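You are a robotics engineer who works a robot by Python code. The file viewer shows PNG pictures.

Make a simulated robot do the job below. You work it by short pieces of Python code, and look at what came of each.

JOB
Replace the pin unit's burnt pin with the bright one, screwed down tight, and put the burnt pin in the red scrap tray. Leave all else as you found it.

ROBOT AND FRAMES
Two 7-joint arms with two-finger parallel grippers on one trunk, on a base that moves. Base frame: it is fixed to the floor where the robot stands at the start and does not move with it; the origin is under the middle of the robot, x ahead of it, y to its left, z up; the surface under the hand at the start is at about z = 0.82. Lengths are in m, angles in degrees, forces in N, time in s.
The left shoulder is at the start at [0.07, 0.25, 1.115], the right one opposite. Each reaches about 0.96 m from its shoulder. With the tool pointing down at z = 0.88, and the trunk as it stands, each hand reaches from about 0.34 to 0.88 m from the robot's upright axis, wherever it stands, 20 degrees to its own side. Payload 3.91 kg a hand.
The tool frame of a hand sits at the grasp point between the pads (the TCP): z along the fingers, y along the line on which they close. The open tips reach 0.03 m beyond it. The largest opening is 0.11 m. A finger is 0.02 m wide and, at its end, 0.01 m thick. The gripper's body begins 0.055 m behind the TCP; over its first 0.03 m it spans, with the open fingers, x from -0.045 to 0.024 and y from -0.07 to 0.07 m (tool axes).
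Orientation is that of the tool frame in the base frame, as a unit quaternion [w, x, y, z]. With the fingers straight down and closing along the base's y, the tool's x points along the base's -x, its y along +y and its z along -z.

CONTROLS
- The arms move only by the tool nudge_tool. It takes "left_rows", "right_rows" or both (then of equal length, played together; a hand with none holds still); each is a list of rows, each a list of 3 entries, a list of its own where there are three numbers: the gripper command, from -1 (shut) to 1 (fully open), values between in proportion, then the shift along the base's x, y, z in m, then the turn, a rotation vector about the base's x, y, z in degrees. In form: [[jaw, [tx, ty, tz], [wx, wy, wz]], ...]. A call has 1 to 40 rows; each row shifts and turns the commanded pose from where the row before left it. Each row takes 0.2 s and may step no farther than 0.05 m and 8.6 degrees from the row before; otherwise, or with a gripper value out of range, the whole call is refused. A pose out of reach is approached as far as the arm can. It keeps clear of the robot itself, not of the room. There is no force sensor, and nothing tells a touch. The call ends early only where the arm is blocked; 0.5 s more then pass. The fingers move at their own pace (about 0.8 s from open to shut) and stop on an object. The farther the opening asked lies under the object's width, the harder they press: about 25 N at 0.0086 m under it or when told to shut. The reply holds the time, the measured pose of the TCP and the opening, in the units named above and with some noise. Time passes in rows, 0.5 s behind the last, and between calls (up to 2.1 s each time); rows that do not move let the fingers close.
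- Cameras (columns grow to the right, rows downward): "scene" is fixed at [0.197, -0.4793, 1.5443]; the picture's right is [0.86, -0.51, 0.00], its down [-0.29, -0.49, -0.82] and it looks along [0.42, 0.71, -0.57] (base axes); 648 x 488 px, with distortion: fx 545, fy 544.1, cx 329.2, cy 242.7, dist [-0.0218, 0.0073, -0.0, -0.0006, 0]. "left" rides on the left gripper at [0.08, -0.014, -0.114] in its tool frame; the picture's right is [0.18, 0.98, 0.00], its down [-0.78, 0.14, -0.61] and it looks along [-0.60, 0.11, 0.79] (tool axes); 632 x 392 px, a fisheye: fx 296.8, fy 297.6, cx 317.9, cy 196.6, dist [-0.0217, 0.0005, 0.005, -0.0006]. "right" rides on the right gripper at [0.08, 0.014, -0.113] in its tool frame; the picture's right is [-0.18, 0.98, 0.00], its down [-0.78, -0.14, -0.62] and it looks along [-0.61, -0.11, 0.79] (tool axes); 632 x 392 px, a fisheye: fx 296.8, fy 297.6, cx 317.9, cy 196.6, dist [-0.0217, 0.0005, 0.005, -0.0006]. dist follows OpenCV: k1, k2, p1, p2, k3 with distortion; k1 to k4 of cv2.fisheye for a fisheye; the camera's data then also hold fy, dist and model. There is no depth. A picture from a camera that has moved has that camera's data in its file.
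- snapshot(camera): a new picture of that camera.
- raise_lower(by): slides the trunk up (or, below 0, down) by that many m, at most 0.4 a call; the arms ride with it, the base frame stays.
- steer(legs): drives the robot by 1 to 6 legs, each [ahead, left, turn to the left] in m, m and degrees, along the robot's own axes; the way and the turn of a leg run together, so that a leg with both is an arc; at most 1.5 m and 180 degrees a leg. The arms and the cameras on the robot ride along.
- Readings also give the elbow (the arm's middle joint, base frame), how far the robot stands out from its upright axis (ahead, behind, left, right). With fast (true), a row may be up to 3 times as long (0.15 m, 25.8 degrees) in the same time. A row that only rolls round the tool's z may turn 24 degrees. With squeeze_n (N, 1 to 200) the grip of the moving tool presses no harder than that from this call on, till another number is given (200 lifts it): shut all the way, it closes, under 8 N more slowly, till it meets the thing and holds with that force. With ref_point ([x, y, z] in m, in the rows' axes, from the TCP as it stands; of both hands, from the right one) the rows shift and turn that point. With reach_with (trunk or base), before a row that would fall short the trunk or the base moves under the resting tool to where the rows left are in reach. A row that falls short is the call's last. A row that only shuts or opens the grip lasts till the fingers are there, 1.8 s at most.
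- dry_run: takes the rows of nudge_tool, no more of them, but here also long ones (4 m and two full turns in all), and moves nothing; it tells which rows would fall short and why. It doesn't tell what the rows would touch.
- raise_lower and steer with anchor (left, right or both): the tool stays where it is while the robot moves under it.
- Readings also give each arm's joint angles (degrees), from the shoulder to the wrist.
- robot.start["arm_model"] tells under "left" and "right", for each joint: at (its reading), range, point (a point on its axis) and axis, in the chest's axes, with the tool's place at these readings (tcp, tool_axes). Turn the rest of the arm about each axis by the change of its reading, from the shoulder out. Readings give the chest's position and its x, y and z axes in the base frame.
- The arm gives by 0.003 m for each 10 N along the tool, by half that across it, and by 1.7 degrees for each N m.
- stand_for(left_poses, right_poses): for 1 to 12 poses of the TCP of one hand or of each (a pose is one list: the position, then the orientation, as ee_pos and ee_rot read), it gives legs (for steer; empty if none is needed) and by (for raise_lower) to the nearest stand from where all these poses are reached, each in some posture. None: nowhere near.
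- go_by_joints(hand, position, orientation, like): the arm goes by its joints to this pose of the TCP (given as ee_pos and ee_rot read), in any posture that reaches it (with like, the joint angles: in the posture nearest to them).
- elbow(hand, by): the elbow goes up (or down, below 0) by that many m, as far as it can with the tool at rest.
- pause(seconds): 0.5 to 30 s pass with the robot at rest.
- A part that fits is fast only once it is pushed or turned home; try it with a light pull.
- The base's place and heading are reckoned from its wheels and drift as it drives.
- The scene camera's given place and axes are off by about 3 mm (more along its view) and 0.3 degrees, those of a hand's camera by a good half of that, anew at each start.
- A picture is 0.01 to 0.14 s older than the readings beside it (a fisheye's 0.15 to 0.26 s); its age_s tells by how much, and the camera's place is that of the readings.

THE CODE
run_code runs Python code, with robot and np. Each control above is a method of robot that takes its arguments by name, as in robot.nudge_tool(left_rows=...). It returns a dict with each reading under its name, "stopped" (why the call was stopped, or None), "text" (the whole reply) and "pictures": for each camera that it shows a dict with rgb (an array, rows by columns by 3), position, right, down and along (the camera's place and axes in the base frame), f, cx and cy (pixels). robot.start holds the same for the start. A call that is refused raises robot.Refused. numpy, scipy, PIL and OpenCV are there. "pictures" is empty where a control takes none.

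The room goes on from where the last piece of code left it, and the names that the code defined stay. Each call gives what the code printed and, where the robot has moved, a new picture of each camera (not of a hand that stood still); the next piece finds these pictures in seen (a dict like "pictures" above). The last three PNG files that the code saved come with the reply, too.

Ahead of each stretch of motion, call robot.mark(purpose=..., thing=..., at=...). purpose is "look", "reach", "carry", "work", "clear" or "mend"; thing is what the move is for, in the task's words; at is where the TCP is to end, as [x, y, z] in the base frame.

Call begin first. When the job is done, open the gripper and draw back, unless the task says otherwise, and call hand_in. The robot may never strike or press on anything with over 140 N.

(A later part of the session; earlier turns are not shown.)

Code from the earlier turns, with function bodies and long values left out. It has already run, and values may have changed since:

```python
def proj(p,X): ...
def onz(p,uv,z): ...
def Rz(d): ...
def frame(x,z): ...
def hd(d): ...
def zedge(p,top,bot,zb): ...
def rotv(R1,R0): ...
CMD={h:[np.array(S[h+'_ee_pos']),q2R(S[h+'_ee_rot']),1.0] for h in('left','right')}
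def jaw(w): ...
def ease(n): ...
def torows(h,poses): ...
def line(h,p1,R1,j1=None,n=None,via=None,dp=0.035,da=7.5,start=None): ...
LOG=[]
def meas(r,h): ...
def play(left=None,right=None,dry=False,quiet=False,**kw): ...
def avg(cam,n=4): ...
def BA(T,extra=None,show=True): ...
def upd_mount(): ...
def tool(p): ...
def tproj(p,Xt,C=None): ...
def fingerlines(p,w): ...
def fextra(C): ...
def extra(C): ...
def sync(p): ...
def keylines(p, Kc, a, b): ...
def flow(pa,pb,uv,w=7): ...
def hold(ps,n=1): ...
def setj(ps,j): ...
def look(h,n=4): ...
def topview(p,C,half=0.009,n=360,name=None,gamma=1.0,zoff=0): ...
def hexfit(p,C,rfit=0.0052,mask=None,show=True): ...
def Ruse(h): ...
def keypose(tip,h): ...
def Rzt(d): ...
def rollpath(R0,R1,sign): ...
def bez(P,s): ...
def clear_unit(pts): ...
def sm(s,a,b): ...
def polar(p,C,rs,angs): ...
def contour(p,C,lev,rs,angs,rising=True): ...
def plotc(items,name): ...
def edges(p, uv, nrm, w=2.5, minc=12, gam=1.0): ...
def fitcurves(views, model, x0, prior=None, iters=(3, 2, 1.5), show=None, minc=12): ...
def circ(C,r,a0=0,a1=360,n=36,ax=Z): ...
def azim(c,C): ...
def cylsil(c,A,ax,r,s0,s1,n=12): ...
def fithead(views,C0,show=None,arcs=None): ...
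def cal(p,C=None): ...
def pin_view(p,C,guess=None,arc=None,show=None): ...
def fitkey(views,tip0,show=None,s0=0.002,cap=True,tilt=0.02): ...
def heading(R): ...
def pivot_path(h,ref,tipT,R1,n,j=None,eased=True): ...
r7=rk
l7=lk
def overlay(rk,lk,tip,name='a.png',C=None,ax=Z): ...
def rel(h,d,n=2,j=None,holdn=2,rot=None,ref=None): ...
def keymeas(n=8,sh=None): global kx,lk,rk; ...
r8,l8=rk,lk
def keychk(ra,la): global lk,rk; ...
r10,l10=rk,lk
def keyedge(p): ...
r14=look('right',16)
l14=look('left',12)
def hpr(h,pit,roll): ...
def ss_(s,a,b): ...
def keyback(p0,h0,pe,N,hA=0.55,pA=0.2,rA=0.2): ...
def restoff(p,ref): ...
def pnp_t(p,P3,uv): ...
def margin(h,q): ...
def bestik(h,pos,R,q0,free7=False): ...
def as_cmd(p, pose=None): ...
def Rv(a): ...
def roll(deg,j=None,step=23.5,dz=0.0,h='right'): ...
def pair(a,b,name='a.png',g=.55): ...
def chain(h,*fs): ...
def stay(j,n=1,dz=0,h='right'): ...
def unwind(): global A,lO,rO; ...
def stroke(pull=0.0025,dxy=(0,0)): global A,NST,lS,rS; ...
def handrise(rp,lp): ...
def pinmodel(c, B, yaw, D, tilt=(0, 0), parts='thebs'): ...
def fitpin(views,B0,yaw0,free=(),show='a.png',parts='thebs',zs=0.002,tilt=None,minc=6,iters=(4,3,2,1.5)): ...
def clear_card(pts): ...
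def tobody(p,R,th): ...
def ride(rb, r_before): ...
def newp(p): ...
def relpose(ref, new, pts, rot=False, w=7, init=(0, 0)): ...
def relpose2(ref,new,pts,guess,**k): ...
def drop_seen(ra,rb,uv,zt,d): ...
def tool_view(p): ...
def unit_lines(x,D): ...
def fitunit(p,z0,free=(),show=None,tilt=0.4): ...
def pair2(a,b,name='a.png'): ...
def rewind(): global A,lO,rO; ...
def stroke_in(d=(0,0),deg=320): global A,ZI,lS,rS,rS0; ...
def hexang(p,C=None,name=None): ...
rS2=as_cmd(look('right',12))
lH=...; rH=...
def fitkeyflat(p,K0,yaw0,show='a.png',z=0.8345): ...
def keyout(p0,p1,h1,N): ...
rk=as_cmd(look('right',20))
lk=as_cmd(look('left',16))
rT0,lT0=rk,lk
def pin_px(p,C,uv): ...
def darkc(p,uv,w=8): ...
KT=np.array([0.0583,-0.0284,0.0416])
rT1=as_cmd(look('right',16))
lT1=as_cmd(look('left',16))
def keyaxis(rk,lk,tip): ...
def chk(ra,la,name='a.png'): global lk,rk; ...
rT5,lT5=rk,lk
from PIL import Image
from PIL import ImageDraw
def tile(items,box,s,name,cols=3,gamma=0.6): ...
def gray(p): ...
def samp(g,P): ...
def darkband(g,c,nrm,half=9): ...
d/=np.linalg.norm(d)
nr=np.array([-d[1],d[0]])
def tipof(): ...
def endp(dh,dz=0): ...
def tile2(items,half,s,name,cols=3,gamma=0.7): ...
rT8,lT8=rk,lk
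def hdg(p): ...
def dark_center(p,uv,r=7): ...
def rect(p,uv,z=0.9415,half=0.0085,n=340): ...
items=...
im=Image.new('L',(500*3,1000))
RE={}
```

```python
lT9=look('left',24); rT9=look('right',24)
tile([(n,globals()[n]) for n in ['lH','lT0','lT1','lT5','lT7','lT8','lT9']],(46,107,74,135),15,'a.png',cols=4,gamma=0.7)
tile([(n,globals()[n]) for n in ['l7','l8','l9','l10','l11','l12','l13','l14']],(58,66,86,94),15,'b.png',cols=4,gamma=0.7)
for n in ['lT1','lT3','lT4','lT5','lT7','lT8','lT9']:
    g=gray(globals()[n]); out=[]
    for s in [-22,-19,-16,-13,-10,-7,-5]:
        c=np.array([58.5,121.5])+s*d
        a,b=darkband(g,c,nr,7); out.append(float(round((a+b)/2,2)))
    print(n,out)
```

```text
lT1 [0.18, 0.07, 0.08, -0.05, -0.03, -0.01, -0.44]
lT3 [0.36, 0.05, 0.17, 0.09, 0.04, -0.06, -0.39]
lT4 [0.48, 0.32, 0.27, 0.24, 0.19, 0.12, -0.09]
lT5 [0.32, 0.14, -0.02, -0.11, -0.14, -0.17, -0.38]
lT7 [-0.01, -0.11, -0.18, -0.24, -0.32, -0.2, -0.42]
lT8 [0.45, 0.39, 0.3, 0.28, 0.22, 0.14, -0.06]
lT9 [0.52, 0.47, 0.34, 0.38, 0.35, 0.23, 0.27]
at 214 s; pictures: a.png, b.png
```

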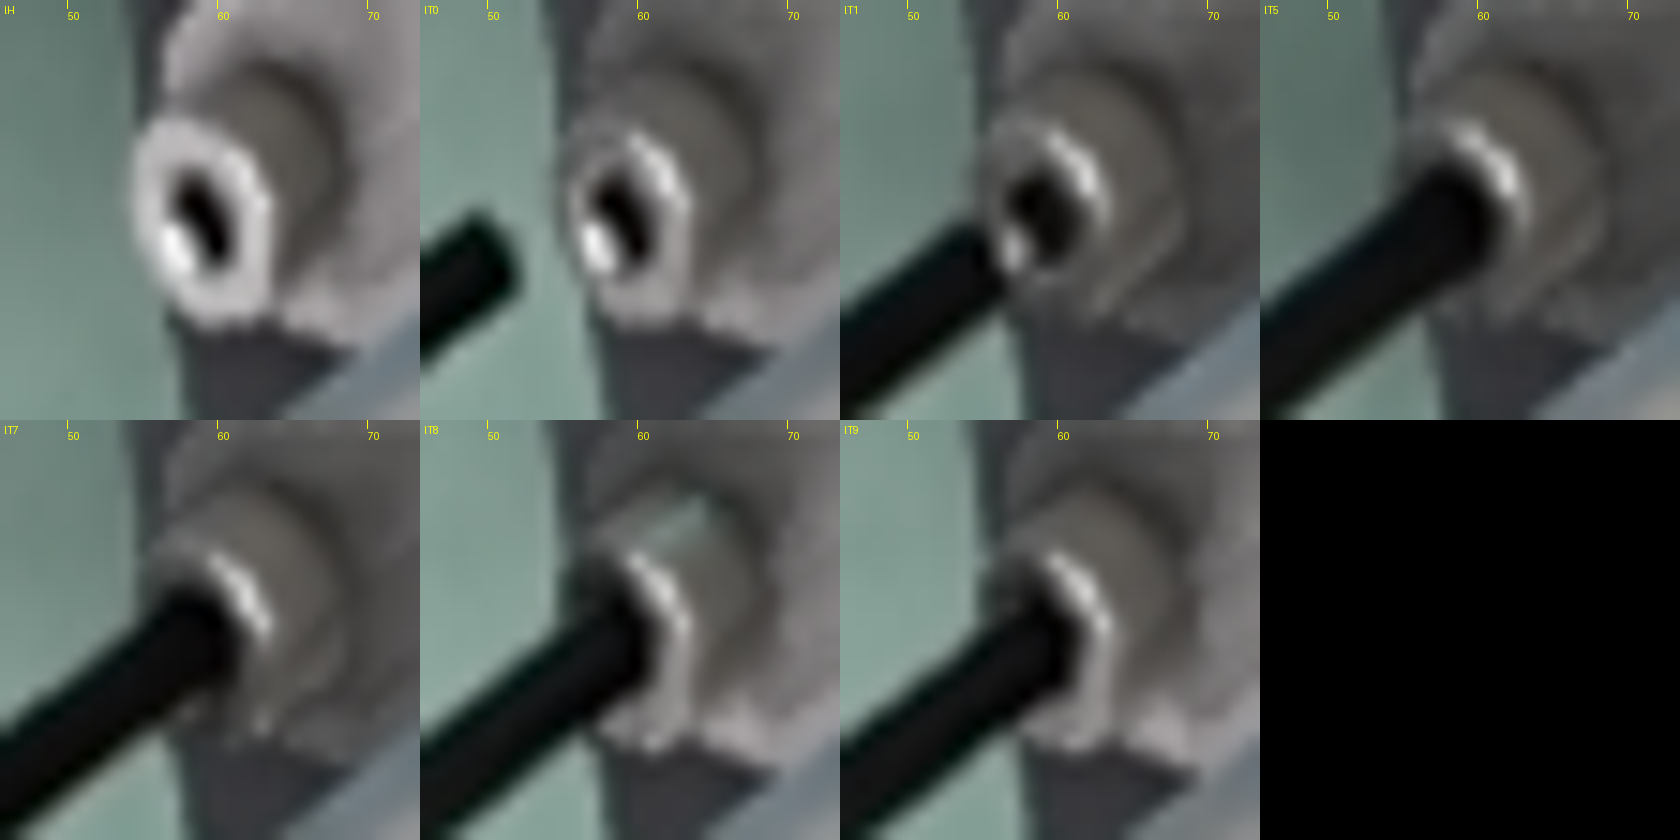

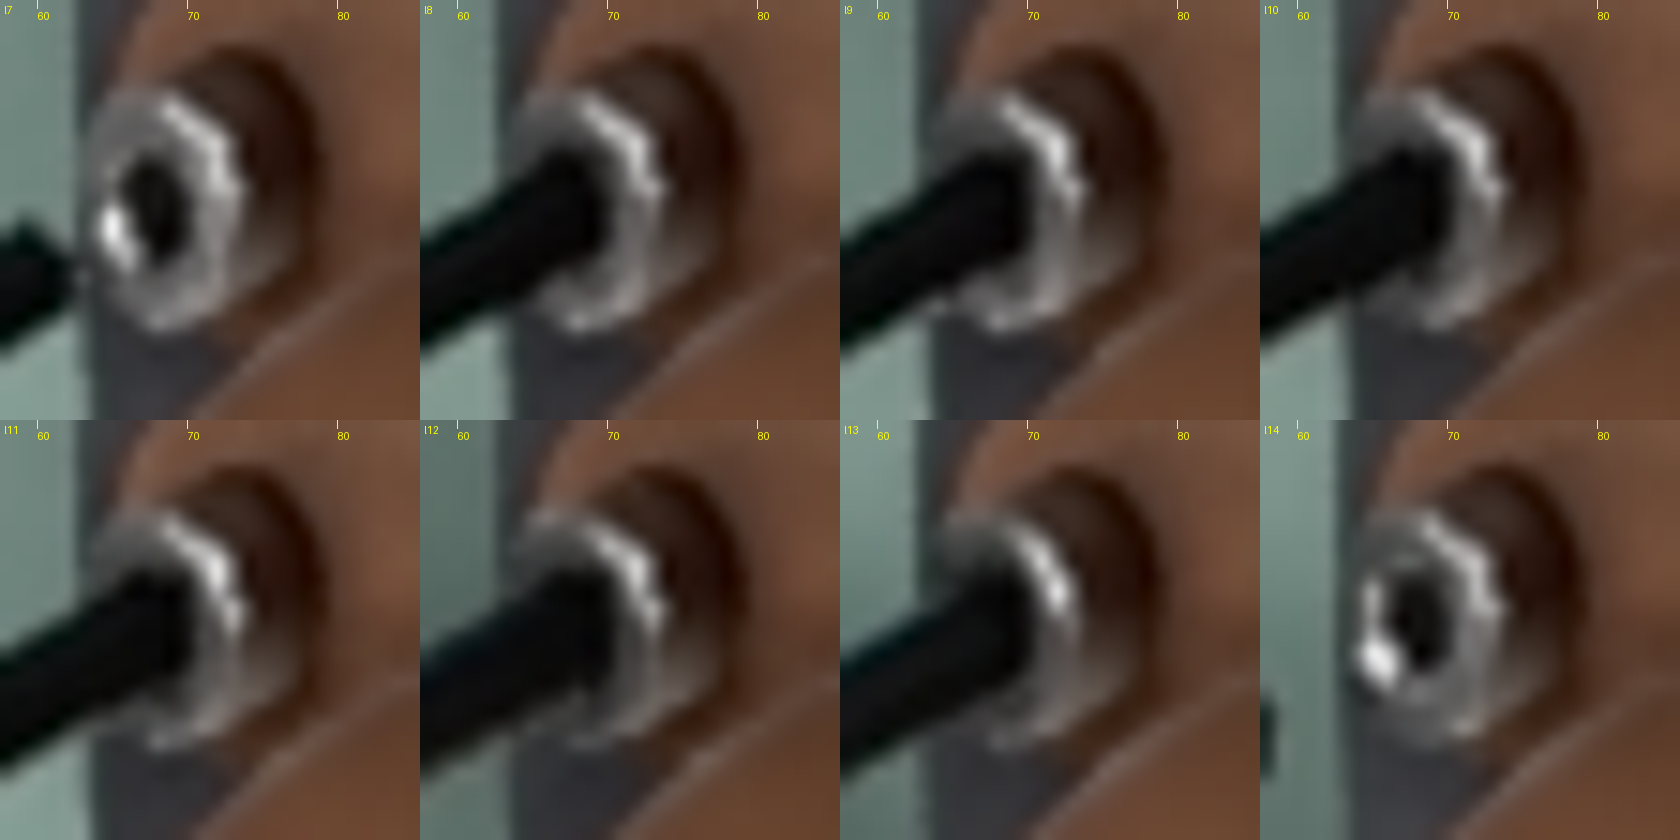

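```python
def rimcol(p):
    g=gray(p); xs=np.linspace(228,248,201); out=[]
    # find brightest ridge of the near rim
    for y in [53,54,55,56,57,58,59]:
        v=samp(g,np.c_[xs,np.full_like(xs,y)]); dv=np.gradient(v,xs)
        i=np.argmax(dv); sl=slice(max(0,i-10),i+11); w=np.clip(dv[sl],0,None)**2
        out.append((xs[sl]*w).sum()/w.sum())
    return np.median(out)
def legcol(p):
    g=gray(p); out=[]
    for y in np.arange(74,122,3):
        xc=296.2+(y-74)*0.165
        xs=np.linspace(xc-4,xc+4,81); v=samp(g,np.c_[xs,np.full_like(xs,y)]); dv=-np.gradient(v,xs)
        i=np.argmax(dv); sl=slice(max(0,i-10),i+11); w=np.clip(dv[sl],0,None)**2
        # half-level crossing
        hi=v[max(0,i-18)]; lo=v[min(80,i+18)]
        if hi-lo<45: out.append(np.nan); continue
        k=np.where(v[max(0,i-18):]<(hi+lo)/2)[0][0]+max(0,i-18)
        out.append(xs[k]-xc)
    return np.array(out)
np.set_printoptions(linewidth=200)
for n in ['r8','r9','r10','r11','r12','r13','rT2','rT3','rT4','rT5','rn','rT7','rT8','rT9']:
    p=globals()[n]; L=legcol(p)
    print(n.ljust(4),'rim %.2f'%rimcol(p),'leg %.2f'%np.nanmedian(L),np.round(L,1))
```

```text
r8   rim 235.27 leg 0.45 [-3.   nan  nan  nan  nan  nan  nan  nan  nan  nan  nan  0.3  0.1  0.7  0.6  1. ]
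r9   rim 237.66 leg 0.50 [-1.5 -2.7 -3.2 -3.5  nan  nan  nan  nan  nan  nan  nan  0.5  0.9  0.8  1.1  1.1]
r10  rim 239.05 leg -1.50 [-1.5 -1.4 -0.9 -1.8 -3.2 -3.5  nan  nan  nan  nan  nan  nan  nan  nan  nan  0.9]
r11  rim 242.30 leg -1.40 [-1.5 -1.4 -1.  -1.  -0.7 -1.9 -3.1 -3.4  nan  nan  nan  nan  nan  nan  nan  1. ]
r12  rim 243.34 leg -0.15 [-1.  -0.9  nan  nan -0.3 -0.1 -0.2  0.1  0.   0.4  0.  -1.6 -2.9  nan  nan  1.5]
r13  rim 243.16 leg 0.35 [-0.9 -0.5 -0.7 -0.3 -0.5  0.3  0.   0.2  0.6  0.4  0.8  0.6  1.   0.9  1.4  1.1]
rT2  rim 233.08 leg -1.30 [-2.  -1.7 -1.7 -1.5 -1.3 -1.4 -3.   nan  nan  nan  0.3  0.1  0.   0.1  0.2  0.4]
rT3  rim 235.47 leg -0.90 [-1.6 -1.5 -1.2 -1.3 -0.9 -0.9 -1.6 -3.4  nan  nan  nan  0.6  0.1  0.5  0.4  0.8]
rT4  rim 235.83 leg -0.35 [ nan -0.5 -0.9 -0.5 -0.6 -0.3 -0.4  0.1  0.  -3.3  nan  nan  nan  0.8  0.4  1.2]
rT5  rim 235.37 leg -0.35 [-1.  -0.6 -0.8 -0.6 -0.6 -0.4 -0.5  0.  -0.3  0.2  0.1  0.4  0.2  0.7  nan  nan]
rn   rim 236.06 leg -0.10 [-1.1 -1.2 -0.8 -0.4 -0.6 -0.1 -0.4  0.2 -0.3  0.1 -0.1  0.3  0.1  0.6  0.6  0.9]
rT7  rim 235.42 leg 0.20 [-1.2 -1.4 -0.8 -1.7 -3.2  nan  nan  nan  nan  0.7  0.5  0.3  0.1  0.6  0.5  1.2]
rT8  rim 235.37 leg -0.20 [ nan  nan  nan  nan -0.9 -0.7 -0.6 -0.5 -0.4 -0.3 -0.1  0.2  0.   0.7  0.5  1. ]
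rT9  rim 235.57 leg 0.20 [ nan  nan  nan  nan -0.4 -0.1 -0.2  0.1 -0.1  0.3  0.1  0.4  0.7  0.8  1.1  1.1]
at 214 s; pictures: none, as the robot has not moved
```

```python
def jac(p,C):
    u0=np.array(proj(p,np.array([C]))).ravel()
    return u0,np.array([(np.array(proj(p,np.array([C+0.001*e]))).ravel()-u0) for e in np.eye(3)]).T
for n,uv in [('lH',(58.6,121.3)),('l7',(68,80)),('rT9',(245,56.5)),('r10',(248,57.6))]:
    p=globals()[n]; C=np.array(onz(p,np.array(uv,float),0.9415)).ravel()
    u0,J=jac(p,C); up=J[:,2]/np.linalg.norm(J[:,2]); nn=np.array([up[1],-up[0]])
    print(n,C.round(4),'J',J.round(2).tolist(),'up',up.round(2),'n',nn.round(2),'px/mm along n for x,y',(nn@J[:,:2]).round(2), 'cam',np.round(p['position'],3))
def strip(p,c,up,s0,s1,half=9,k=14):
    nn=np.array([up[1],-up[0]])
    S=np.arange(s0,s1,1/k); T=np.arange(-half,half,1/k)
    UV=np.array(c)+S[None,:,None]*up+T[:,None,None]*nn
    rgb=np.asarray(p['rgb'],float)
    return np.stack([samp(rgb[...,i],UV) for i in range(3)],-1)
def strips(items,name,s0=-10,s1=22,half=10,k=14,cols=4,gamma=0.6):
    ims=[]
    for n,p,c,up in items:
        a=strip(p,c,np.array(up),s0,s1,half,k); a=255*(np.clip(a,0,255)/255)**gamma
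        t=Image.fromarray(a.astype(np.uint8)); dd=ImageDraw.Draw(t); dd.text((4,4),n,fill=(255,255,0))
        for x in range(0,t.width,12): dd.point((x,half*k),fill=(255,0,255)); dd.point((x+1,half*k),fill=(255,0,255))
        dd.line([(-s0*k,0),(-s0*k,12)],fill=(255,0,255))
        ims.append(t)
    W,H=ims[0].size; im=Image.new('RGB',(W*cols,H*((len(ims)+cols-1)//cols)))
    for i,t in enumerate(ims): im.paste(t,((i%cols)*W,(i//cols)*H))
    im.save(name)
upH=jac(lH,np.array(onz(lH,np.array([58.6,121.3]),0.9415)).ravel())[1][:,2]; upH/=np.linalg.norm(upH)
up7=jac(l7,np.array(onz(l7,np.array([68.,80.]),0.9415)).ravel())[1][:,2]; up7/=np.linalg.norm(up7)
strips([(n,globals()[n],(68,80),up7) for n in ['l7','l9','l10','l11']]+[(n,globals()[n],(58.6,121.3),upH) for n in ['lH','lT1','lT3','lT4','lT5','lT7','lT8','lT9']],'a.png')
```

```text
lH [0.5461 0.3055 0.9415] J [[-0.02, 0.75, -0.71], [0.99, 0.39, 0.54]] up [-0.8  0.6] n [0.6 0.8] px/mm along n for x,y [0.77 0.77] cam [0.39  0.464 1.114]
l7 [0.547  0.304  0.9415] J [[-0.16, 0.82, -0.8], [1.14, 0.41, 0.44]] up [-0.88  0.48] n [0.48 0.88] px/mm along n for x,y [0.92 0.76] cam [0.427 0.45  1.116]
rT9 [0.5478 0.3093 0.9415] J [[1.3, 0.38, 1.36], [0.61, -1.73, -0.23]] up [ 0.99 -0.17] n [-0.17 -0.99] px/mm along n for x,y [-0.82  1.64] cam [0.447 0.258 1.054]
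r10 [0.5491 0.3062 0.9415] J [[1.17, 0.66, 1.36], [0.98, -1.55, -0.22]] up [ 0.99 -0.16] n [-0.16 -0.99] px/mm along n for x,y [-1.15  1.43] cam [0.46  0.235 1.054]
at 214 s; pictures: a.png
```

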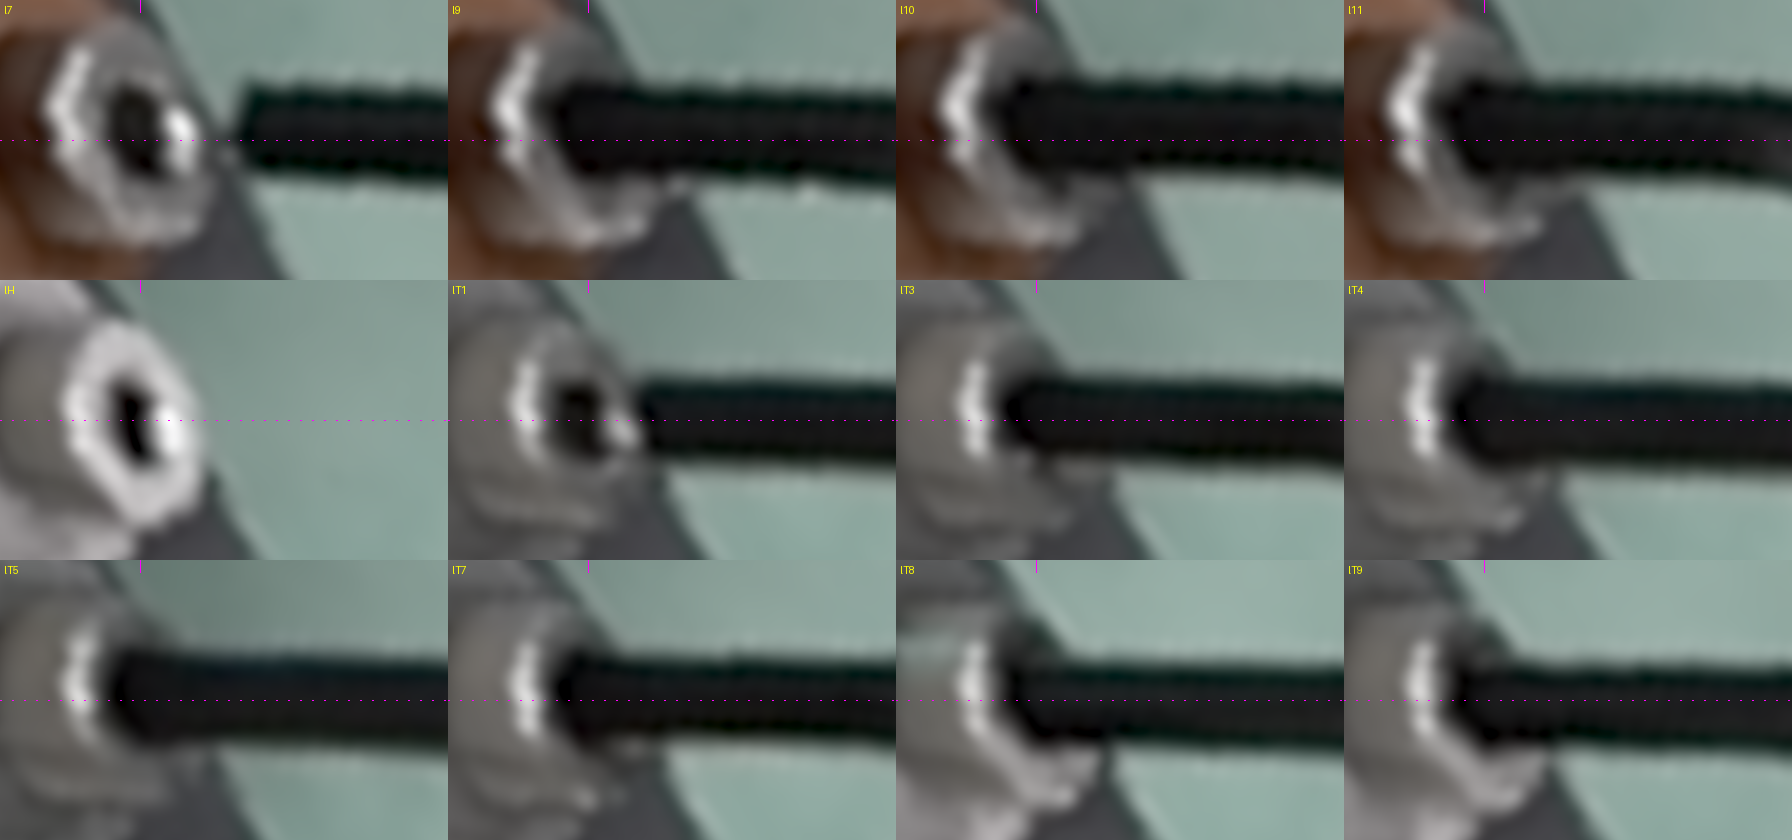

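```python
upR=np.array([0.986,-0.165])
its=[]
for n in ['r8','r9','r10','r11','rT2','rT3','rT4','rT5','rn','rT7','rT8','rT9']:
    p=globals()[n]; c0=rimcol(p)+9.1
    its.append((n,p,(c0,57.6-(c0-247)*0.165),upR))
strips(its,'a.png',s0=-22,s1=18,half=16,k=11,cols=4,gamma=0.75)
```

```text
at 214 s; pictures: a.png
```

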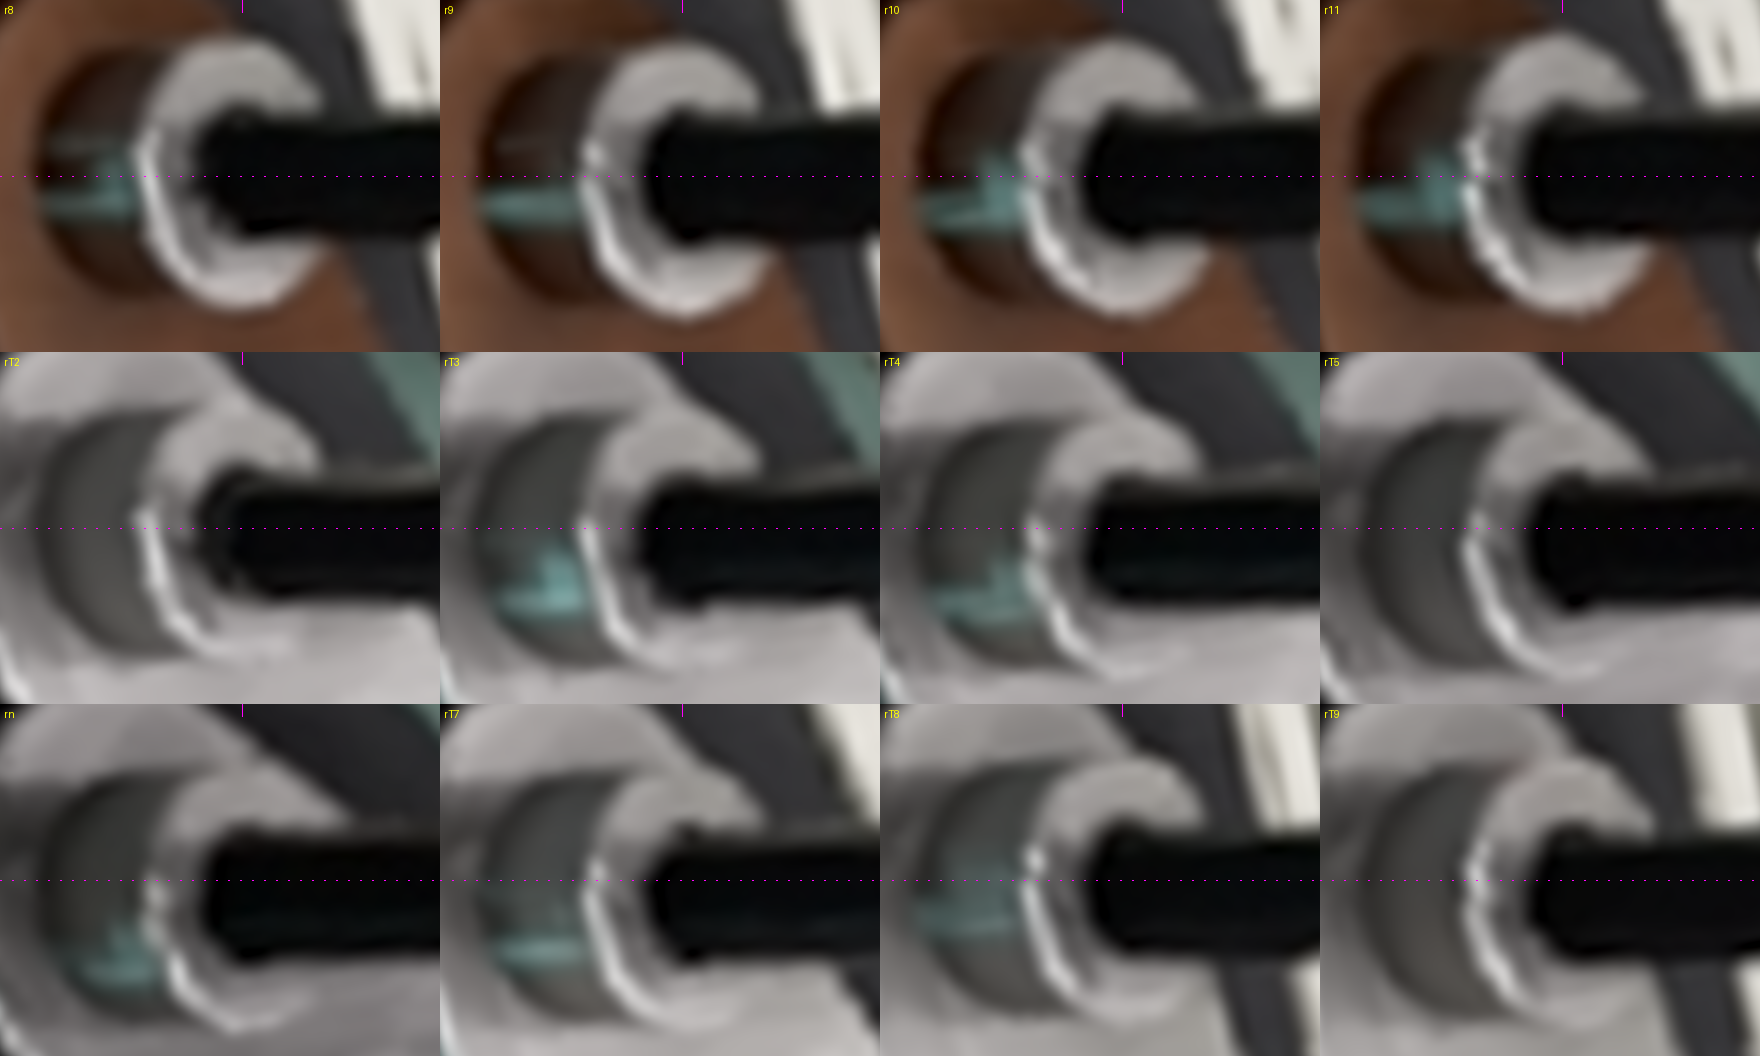

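```python
from scipy.spatial.transform import Rotation as Rt
def swingpath(dh,dz_of,n,dxy=(0,0),ang_of=None):
    t0=tipof(); R0=CMD['right'][1]; out=[]
    for i in range(1,n+1):
        s=i/n; a=(ang_of(s) if ang_of else s)
        R=Rt.from_rotvec([0,0,np.radians(dh*a)]).as_matrix()@R0
        t=t0+np.array([dxy[0]*a,dxy[1]*a,dz_of(s)])
        out.append((t-R@KT,R,-1))
    return out
ex=rel('right',[0,0,0.001],n=1,holdn=1); print(type(ex),type(ex[0]),len(ex[0]),ex[0][2])
smo=lambda s:(lambda x:x*x*(3-2*x))(min(1,max(0,s)))
P=swingpath(49,lambda s:0.0136*min(1,s/0.3),11,ang_of=lambda s:smo((s-0.09)/0.91))
P=P+[P[-1]]*2
print(play(right=P,dry=True))
```

```text
<class 'list'> <class 'tuple'> 3 -1
every row is in reach
{'stopped': None, 'text': 'every row is in reach', 'every row is in reach': '', 'pictures': {}}
at 214 s; pictures: scene
```

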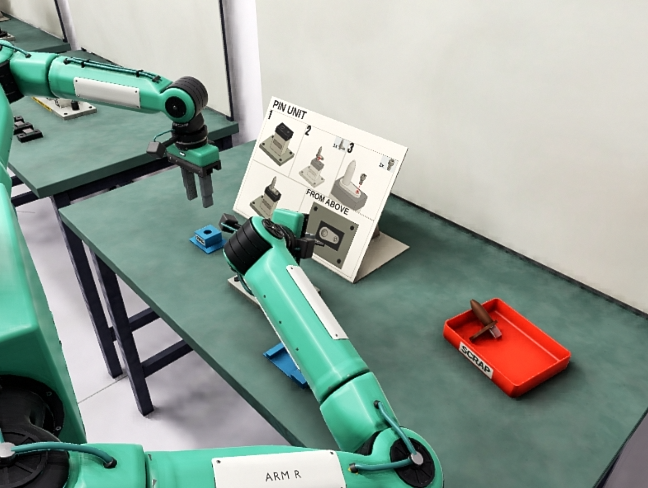

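```python
robot.mark(purpose='mend',thing='hex key lined up anew over the screw',at=P[-1][0].round(4).tolist())
res=play(right=P)
rU1=look('right',16); lU1=look('left',24)
print(tipof())
tile([(n,globals()[n]) for n in ['r14','rT0','rU1']],(210,40,260,85),11,'a.png',gamma=0.7)
tile([(n,globals()[n]) for n in ['lH','lT0','lT1','lU1']],(42,107,70,135),15,'b.png',cols=4,gamma=0.7)
```

```text
right t 217.1 pos [0.6042 0.2852 0.9959] err mm [-3.  -1.7 -1. ] deg [ 0.15 -0.15  0.35] w 0.0051 q [73.4, 15.2, -70.9, 89.7, -88.4, 46.0, -110.8]
[0.5506 0.3128 0.9515]
at 217 s; pictures: scene, right, a.png, b.png
```

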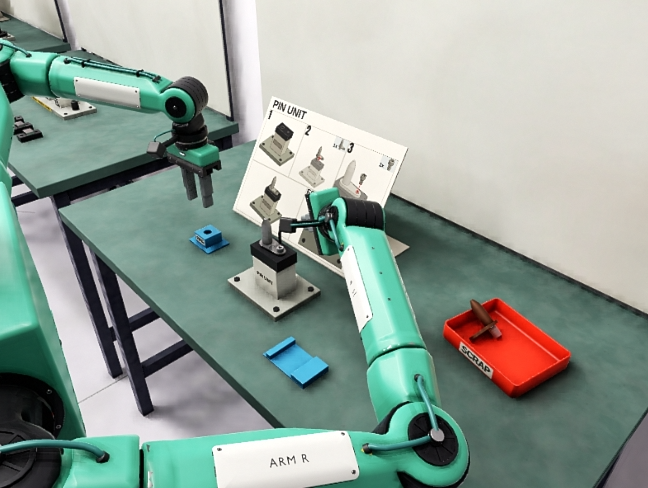

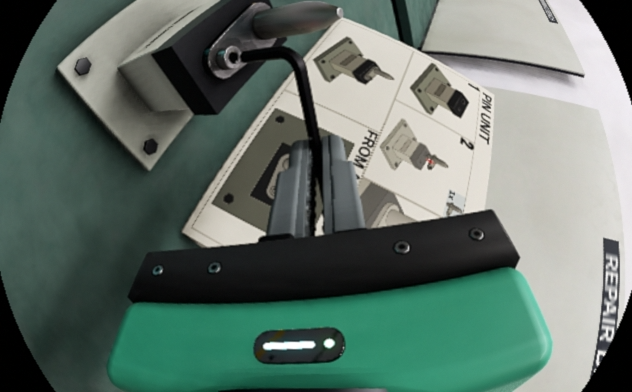

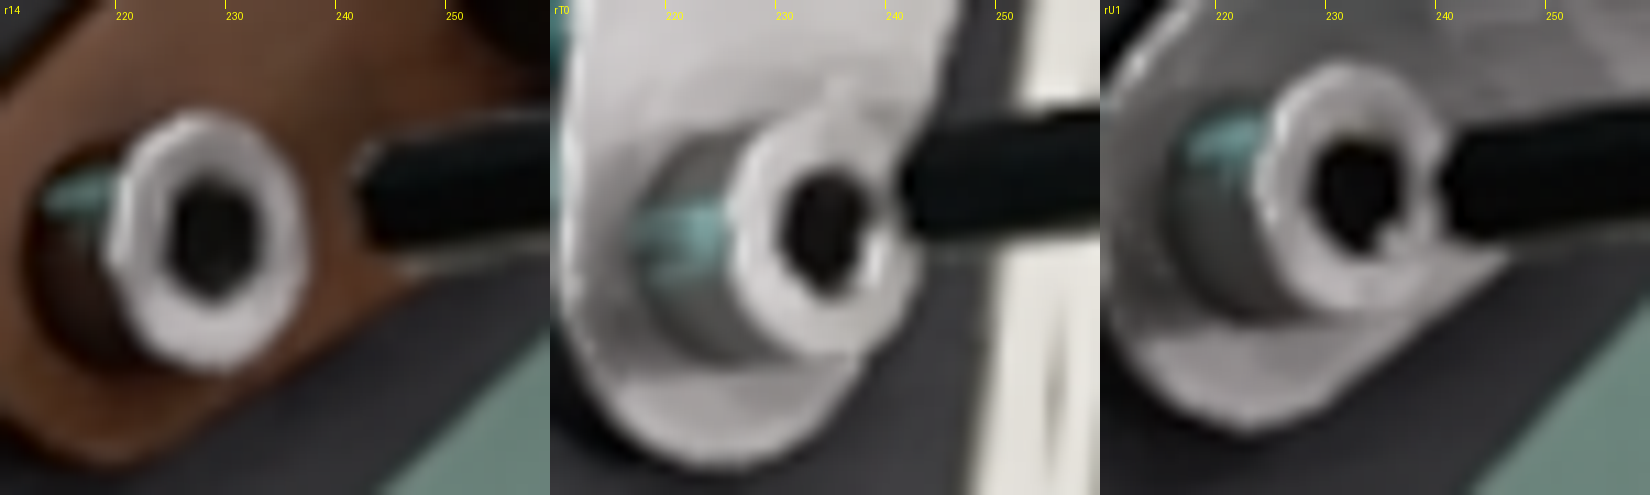

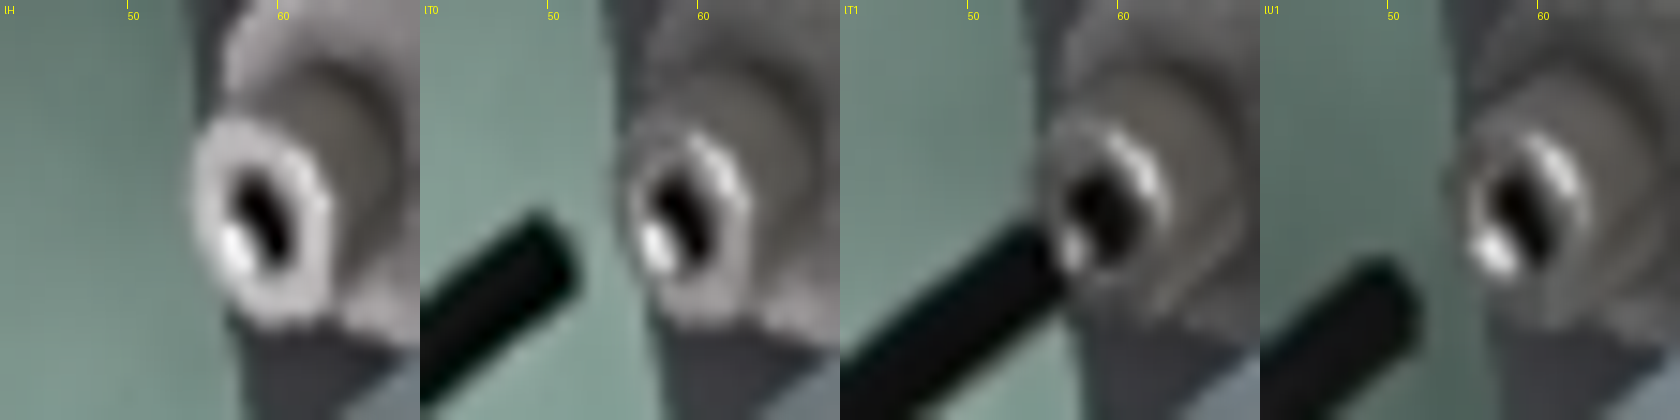

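```python
items=[('r7',r7,(234,57)),('r14',r14,(229,62)),('rT0',rT0,(234,61)),('rU1',rU1,(233,57))]
im=Image.new('L',(420*4,840))
for i,(n,p,uv) in enumerate(items):
    c=dark_center(p,uv,6); a,C=rect(p,c,n=420)
    print(n,np.round(c,2),C.round(4))
    a=np.clip(a/np.percentile(a,99.5),0,1)**0.8*255
    t=Image.fromarray(a.astype(np.uint8)); ImageDraw.Draw(t).text((4,4),n,fill=255); im.paste(t,(i*420,0))
for i,(n,p,c) in enumerate([('l7',l7,(67.75,79.5)),('l14',l14,(67.75,79.5)),('lT0',lT0,(58.7,121.5)),('lU1',lU1,(58.7,121.5))]):
    a,C=rect(p,c,n=420)
    a=np.clip(a/np.percentile(a,99.8),0,1)**0.8*255
    t=Image.fromarray(a.astype(np.uint8)); ImageDraw.Draw(t).text((4,4),n,fill=255); im.paste(t,(i*420,420))
im.save('a.png')
strips([('lT1',lT1,(58.6,121.3),upH),('lU1',lU1,(58.6,121.3),upH),('lH',lH,(58.6,121.3),upH)],'b.png',s0=-10,s1=28,cols=3)
strips([('r14',r14,dark_center(r14,(229,62),6),upR),('r7',r7,dark_center(r7,(234,57),6),upR),('rU1',rU1,dark_center(rU1,(233,57),6),upR)],'c.png',s0=-22,s1=35,half=16,k=10,cols=3,gamma=0.75)
print([ (round(np.degrees(np.arctan2(*(Rt.from_quat(np.roll(L['right_ee_rot'],-1)).as_matrix()[:2,2][::-1]))),1), round(L['time_s'],1)) for L in LOG[:18] if 'right_ee_rot' in L])
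```

```text
r7 [233.92  56.27] [0.5479 0.306  0.9415]
r14 [228.75  60.94] [0.5487 0.3061 0.9415]
rT0 [234.47  60.45] [0.5508 0.3126 0.9415]
rU1 [232.97  56.79] [0.5463 0.3106 0.9415]
[(np.float64(12.2), 5.2), (np.float64(12.7), 6.8), (np.float64(13.7), 8.6), (np.float64(13.6), 10.0), (np.float64(13.6), 11.0), (np.float64(6.8), 17.1), (np.float64(44.7), 19.2), (np.float64(44.7), 20.3), (np.float64(44.7), 21.0), (np.float64(45.1), 22.0), (np.float64(49.7), 23.0), (np.float64(49.7), 23.9), (np.float64(70.0), 26.2), (np.float64(90.0), 28.3), (np.float64(90.2), 29.8), (np.float64(13.8), 36.1), (np.float64(13.8), 37.2), (np.float64(13.2), 37.9)]
at 217 s; pictures: a.png, b.png, c.png
```

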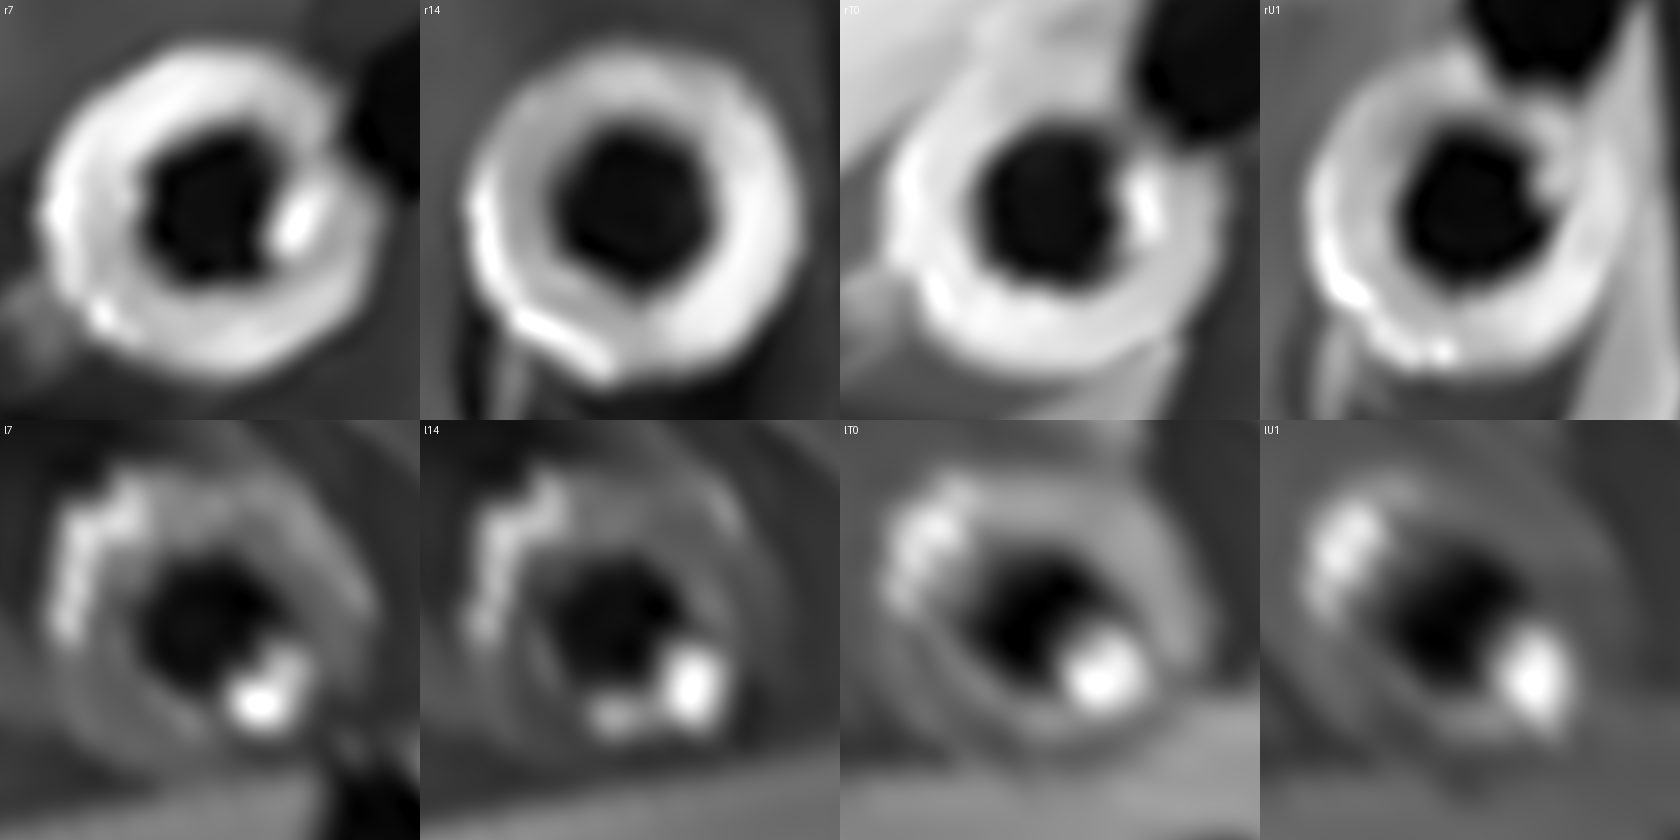

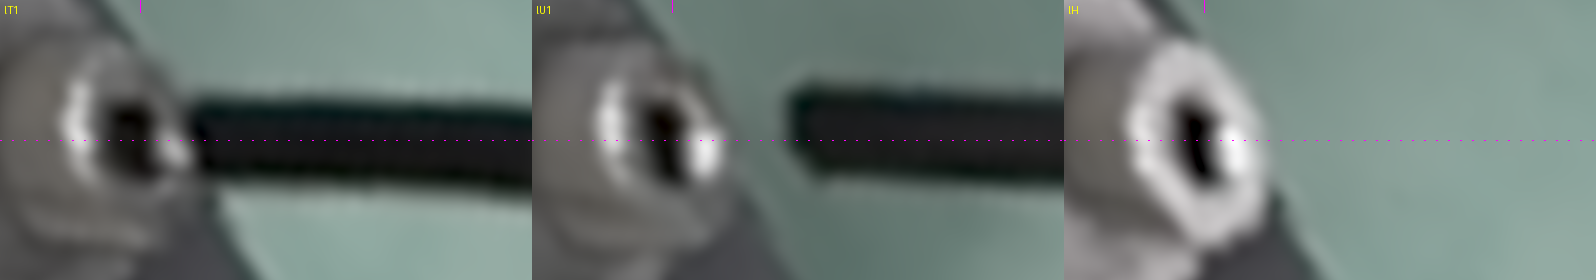

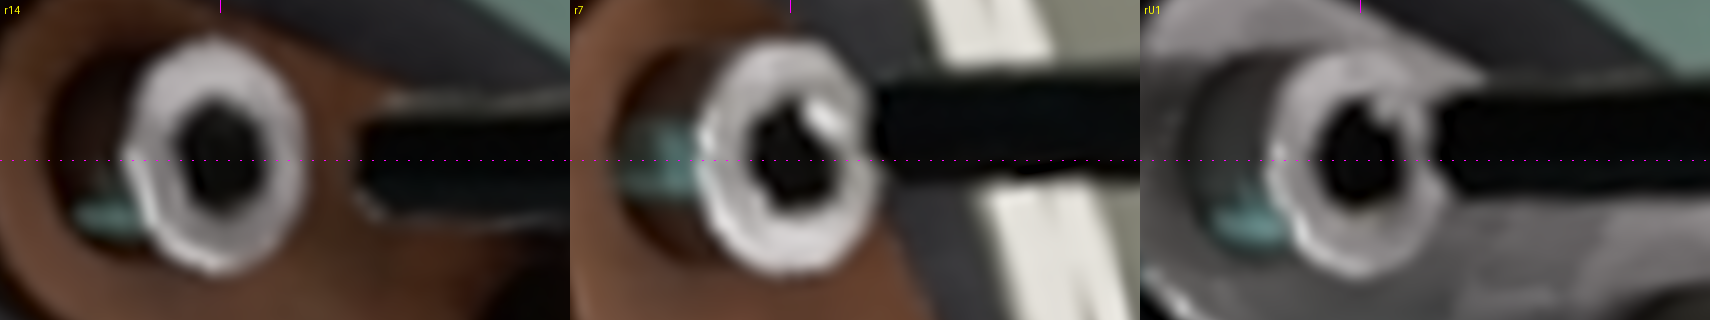

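```python
off=np.array([0.00035,-0.0023,0.001])
KT_old=KT.copy(); KT=KT+CMD['right'][1].T@off
print(KT, tipof())
P=swingpath(-7,lambda s:-0.0085*smo(s),3,dxy=(-0.00035,0.0023),ang_of=smo); P=P+[P[-1]]*2
robot.mark(purpose='reach',thing='hex key to the screw of the pin',at=P[-1][0].round(4).tolist())
res=play(right=P)
rU2=look('right',16); lU2=look('left',24)
print(tipof(), rimcol(rU2))
def headc(p):
    c0=rimcol(p)+9.1; return (c0,57.6-(c0-247)*0.165)
strips([('lT1',lT1,(58.6,121.3),upH),('lU2',lU2,(58.6,121.3),upH),('lT5',lT5,(58.6,121.3),upH)],'b.png',s0=-10,s1=28,cols=3)
strips([('r8',r8,headc(r8),upR),('r10',r10,headc(r10),upR),('rU2',rU2,headc(rU2),upR)],'c.png',s0=-22,s1=28,half=16,k=11,cols=3,gamma=0.75)
```

```text
[ 0.0578 -0.0287  0.0391] [0.5509 0.3105 0.9525]
right t 218.3 pos [0.602  0.2805 0.9872] err mm [-1.6 -2.1 -1.2] deg [0.03 0.02 0.41] w 0.0051 q [73.8, 17.0, -73.7, 94.3, -99.2, 42.3, -96.5]
[0.5506 0.3128 0.944 ] 232.31958974181128
at 218 s; pictures: scene, right, b.png, c.png
```

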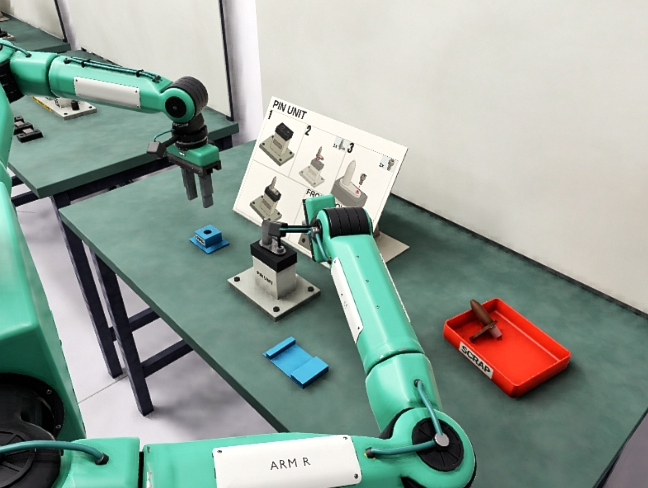

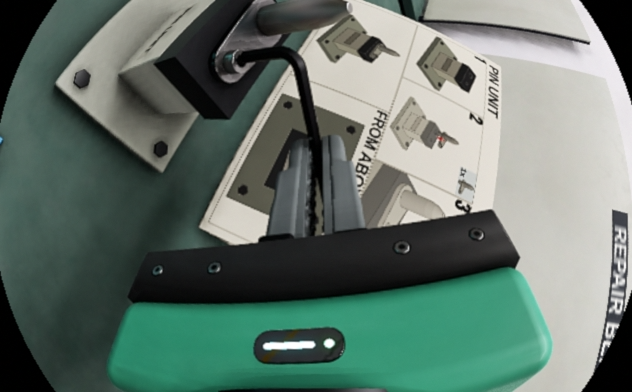

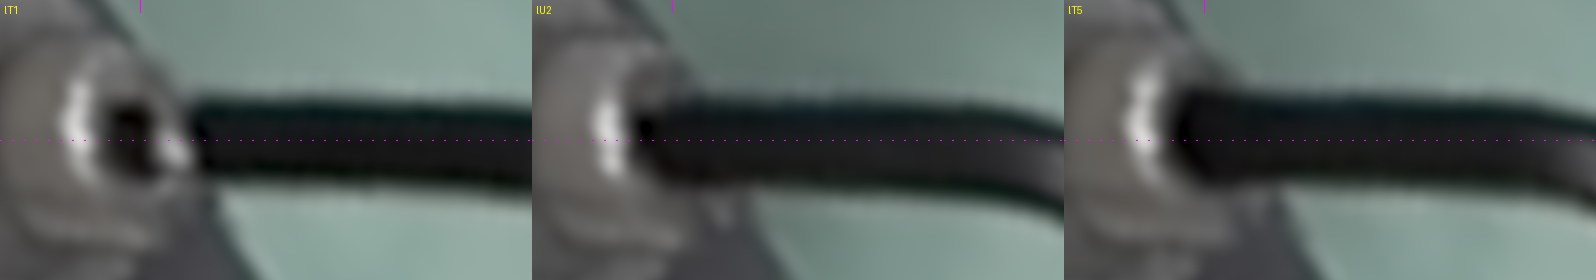

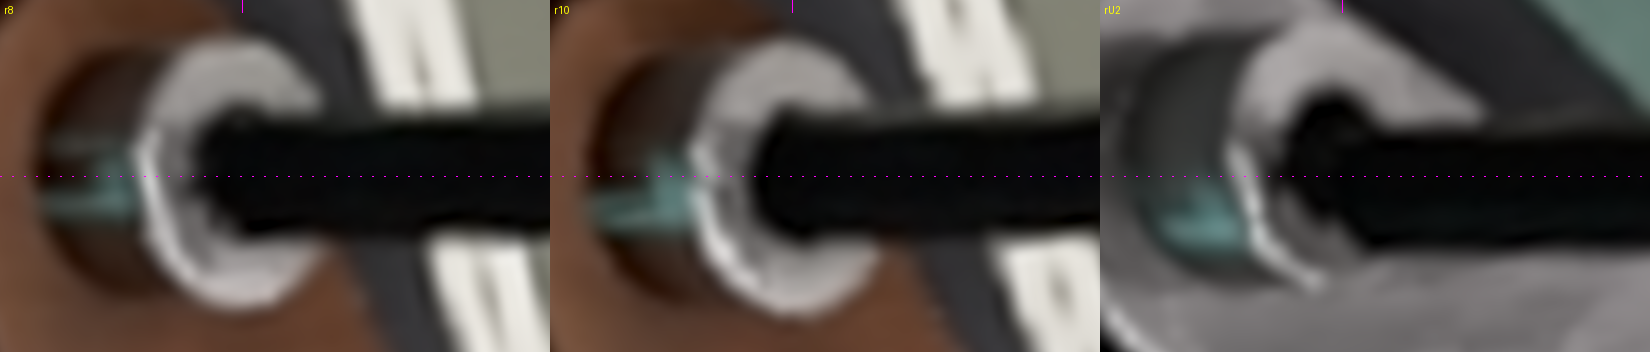

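```python
dv=np.array([0.00133,-0.00112,-0.001])
robot.mark(purpose='reach',thing='hex key to the screw of the pin',at=(CMD['right'][0]+dv).round(4).tolist())
res=play(right=rel('right',dv,n=1,holdn=2))
rU3=look('right',16); lU3=look('left',24)
print(tipof(), rimcol(rU3))
strips([('lU2',lU2,(58.6,121.3),upH),('lU3',lU3,(58.6,121.3),upH),('lT5',lT5,(58.6,121.3),upH)],'b.png',s0=-10,s1=28,cols=3)
strips([('r8',r8,headc(r8),upR),('r10',r10,headc(r10),upR),('rU3',rU3,headc(rU3),upR)],'c.png',s0=-22,s1=28,half=16,k=11,cols=3,gamma=0.75)
```

```text
right t 219.0 pos [0.6027 0.2789 0.9872] err mm [-2.2 -2.5 -0.2] deg [0.03 0.02 0.41] w 0.0051 q [73.8, 17.1, -73.6, 94.2, -99.0, 42.3, -96.9]
[0.5519 0.3117 0.943 ] 232.1821866538387
at 219 s; pictures: scene, b.png, c.png
```

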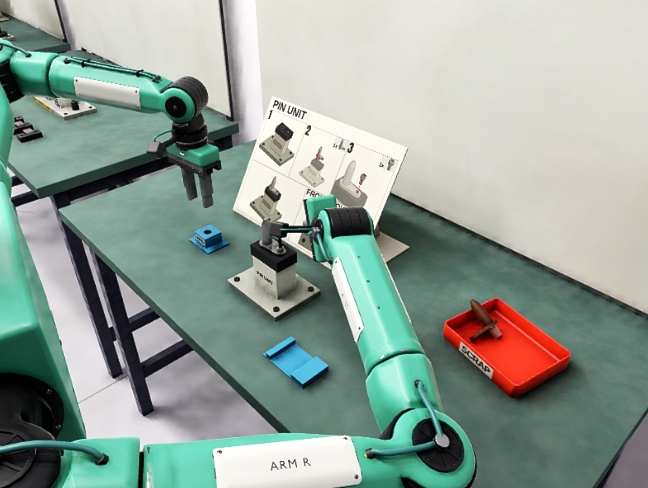

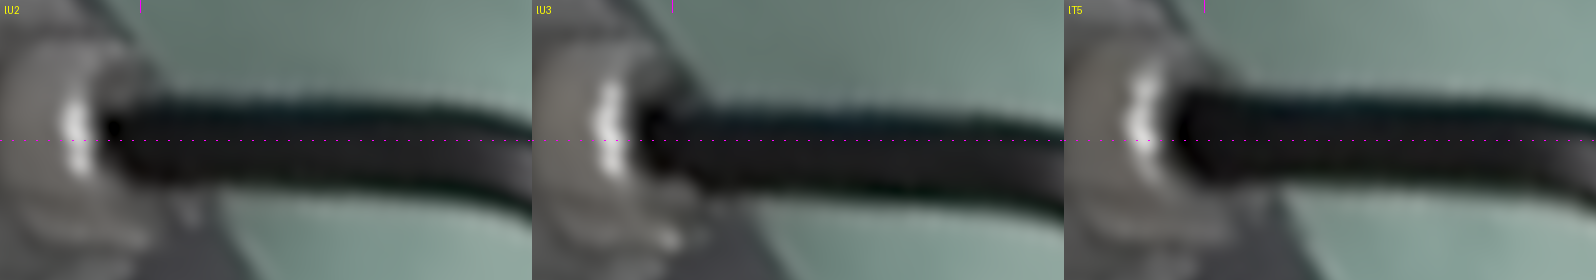

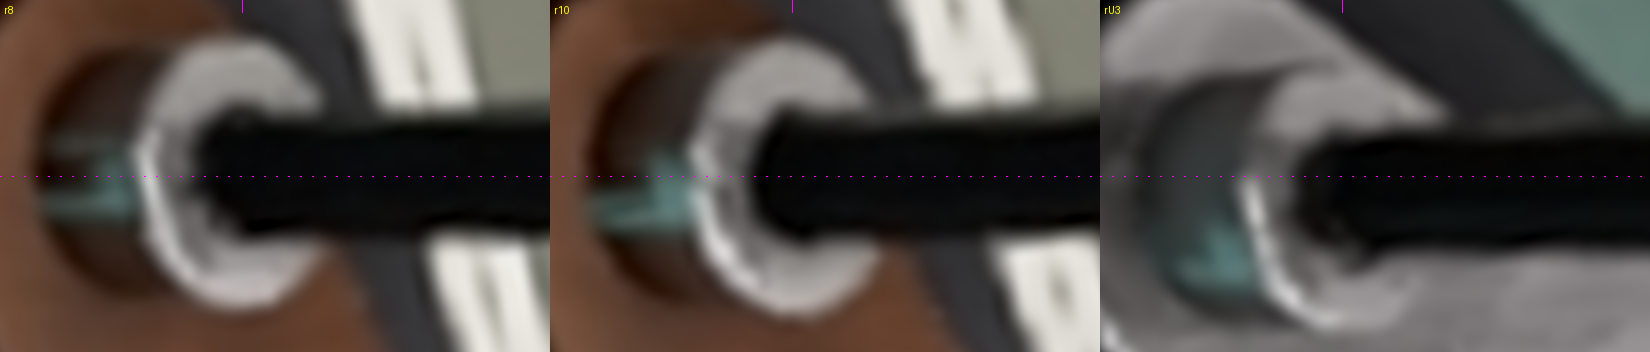

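```python
p0,R0,_=CMD['right']
P=[(p0+np.array(v),R0,-1) for v in [(-0.00035,0,-0.0012),(-0.00035,0,-0.0024),(-0.00035,0,-0.0035),(-0.00035,0,-0.0046)]]; P=P+[P[-1]]*2
robot.mark(purpose='work',thing='hex key into the screw of the pin',at=P[-1][0].round(4).tolist())
res=play(right=P)
rU4=look('right',16); lU4=look('left',24)
print(tipof(), rimcol(rU4), flow(rU3,rU4,(228,60),7) if True else '')
print(np.round(legcol(rU3),1)); print(np.round(legcol(rU4),1))
strips([('lU3',lU3,(58.6,121.3),upH),('lU4',lU4,(58.6,121.3),upH),('lT5',lT5,(58.6,121.3),upH)],'b.png',s0=-10,s1=28,cols=3)
strips([(n,globals()[n],(245,57),upR) for n in ['rn','rU3','rU4']],'c.png',s0=-22,s1=28,half=16,k=11,cols=3,gamma=0.75)
```

```text
right t 220.3 pos [0.6038 0.2811 0.986 ] err mm [-0.8 -0.3  3.2] deg [0.5  0.54 0.34] w 0.0051 q [73.3, 17.1, -73.5, 93.9, -98.6, 41.9, -97.3]
[0.5516 0.3117 0.9384] 233.31504305369876 (np.float64(229.52728271484375), np.float64(58.02881622314453))
[-2.1 -1.7 -1.4 -1.4 -1.1 -1.2 -0.8 -0.9 -0.5 -0.8 -0.2 -0.3 -0.1  0.1  0.2  0.3]
[-0.9 -0.4 -0.6 -0.1  0.2  0.1  0.5  0.3  0.3  0.4  0.6  0.5  0.8  0.8  1.1  1.1]
at 220 s; pictures: scene, b.png, c.png
```

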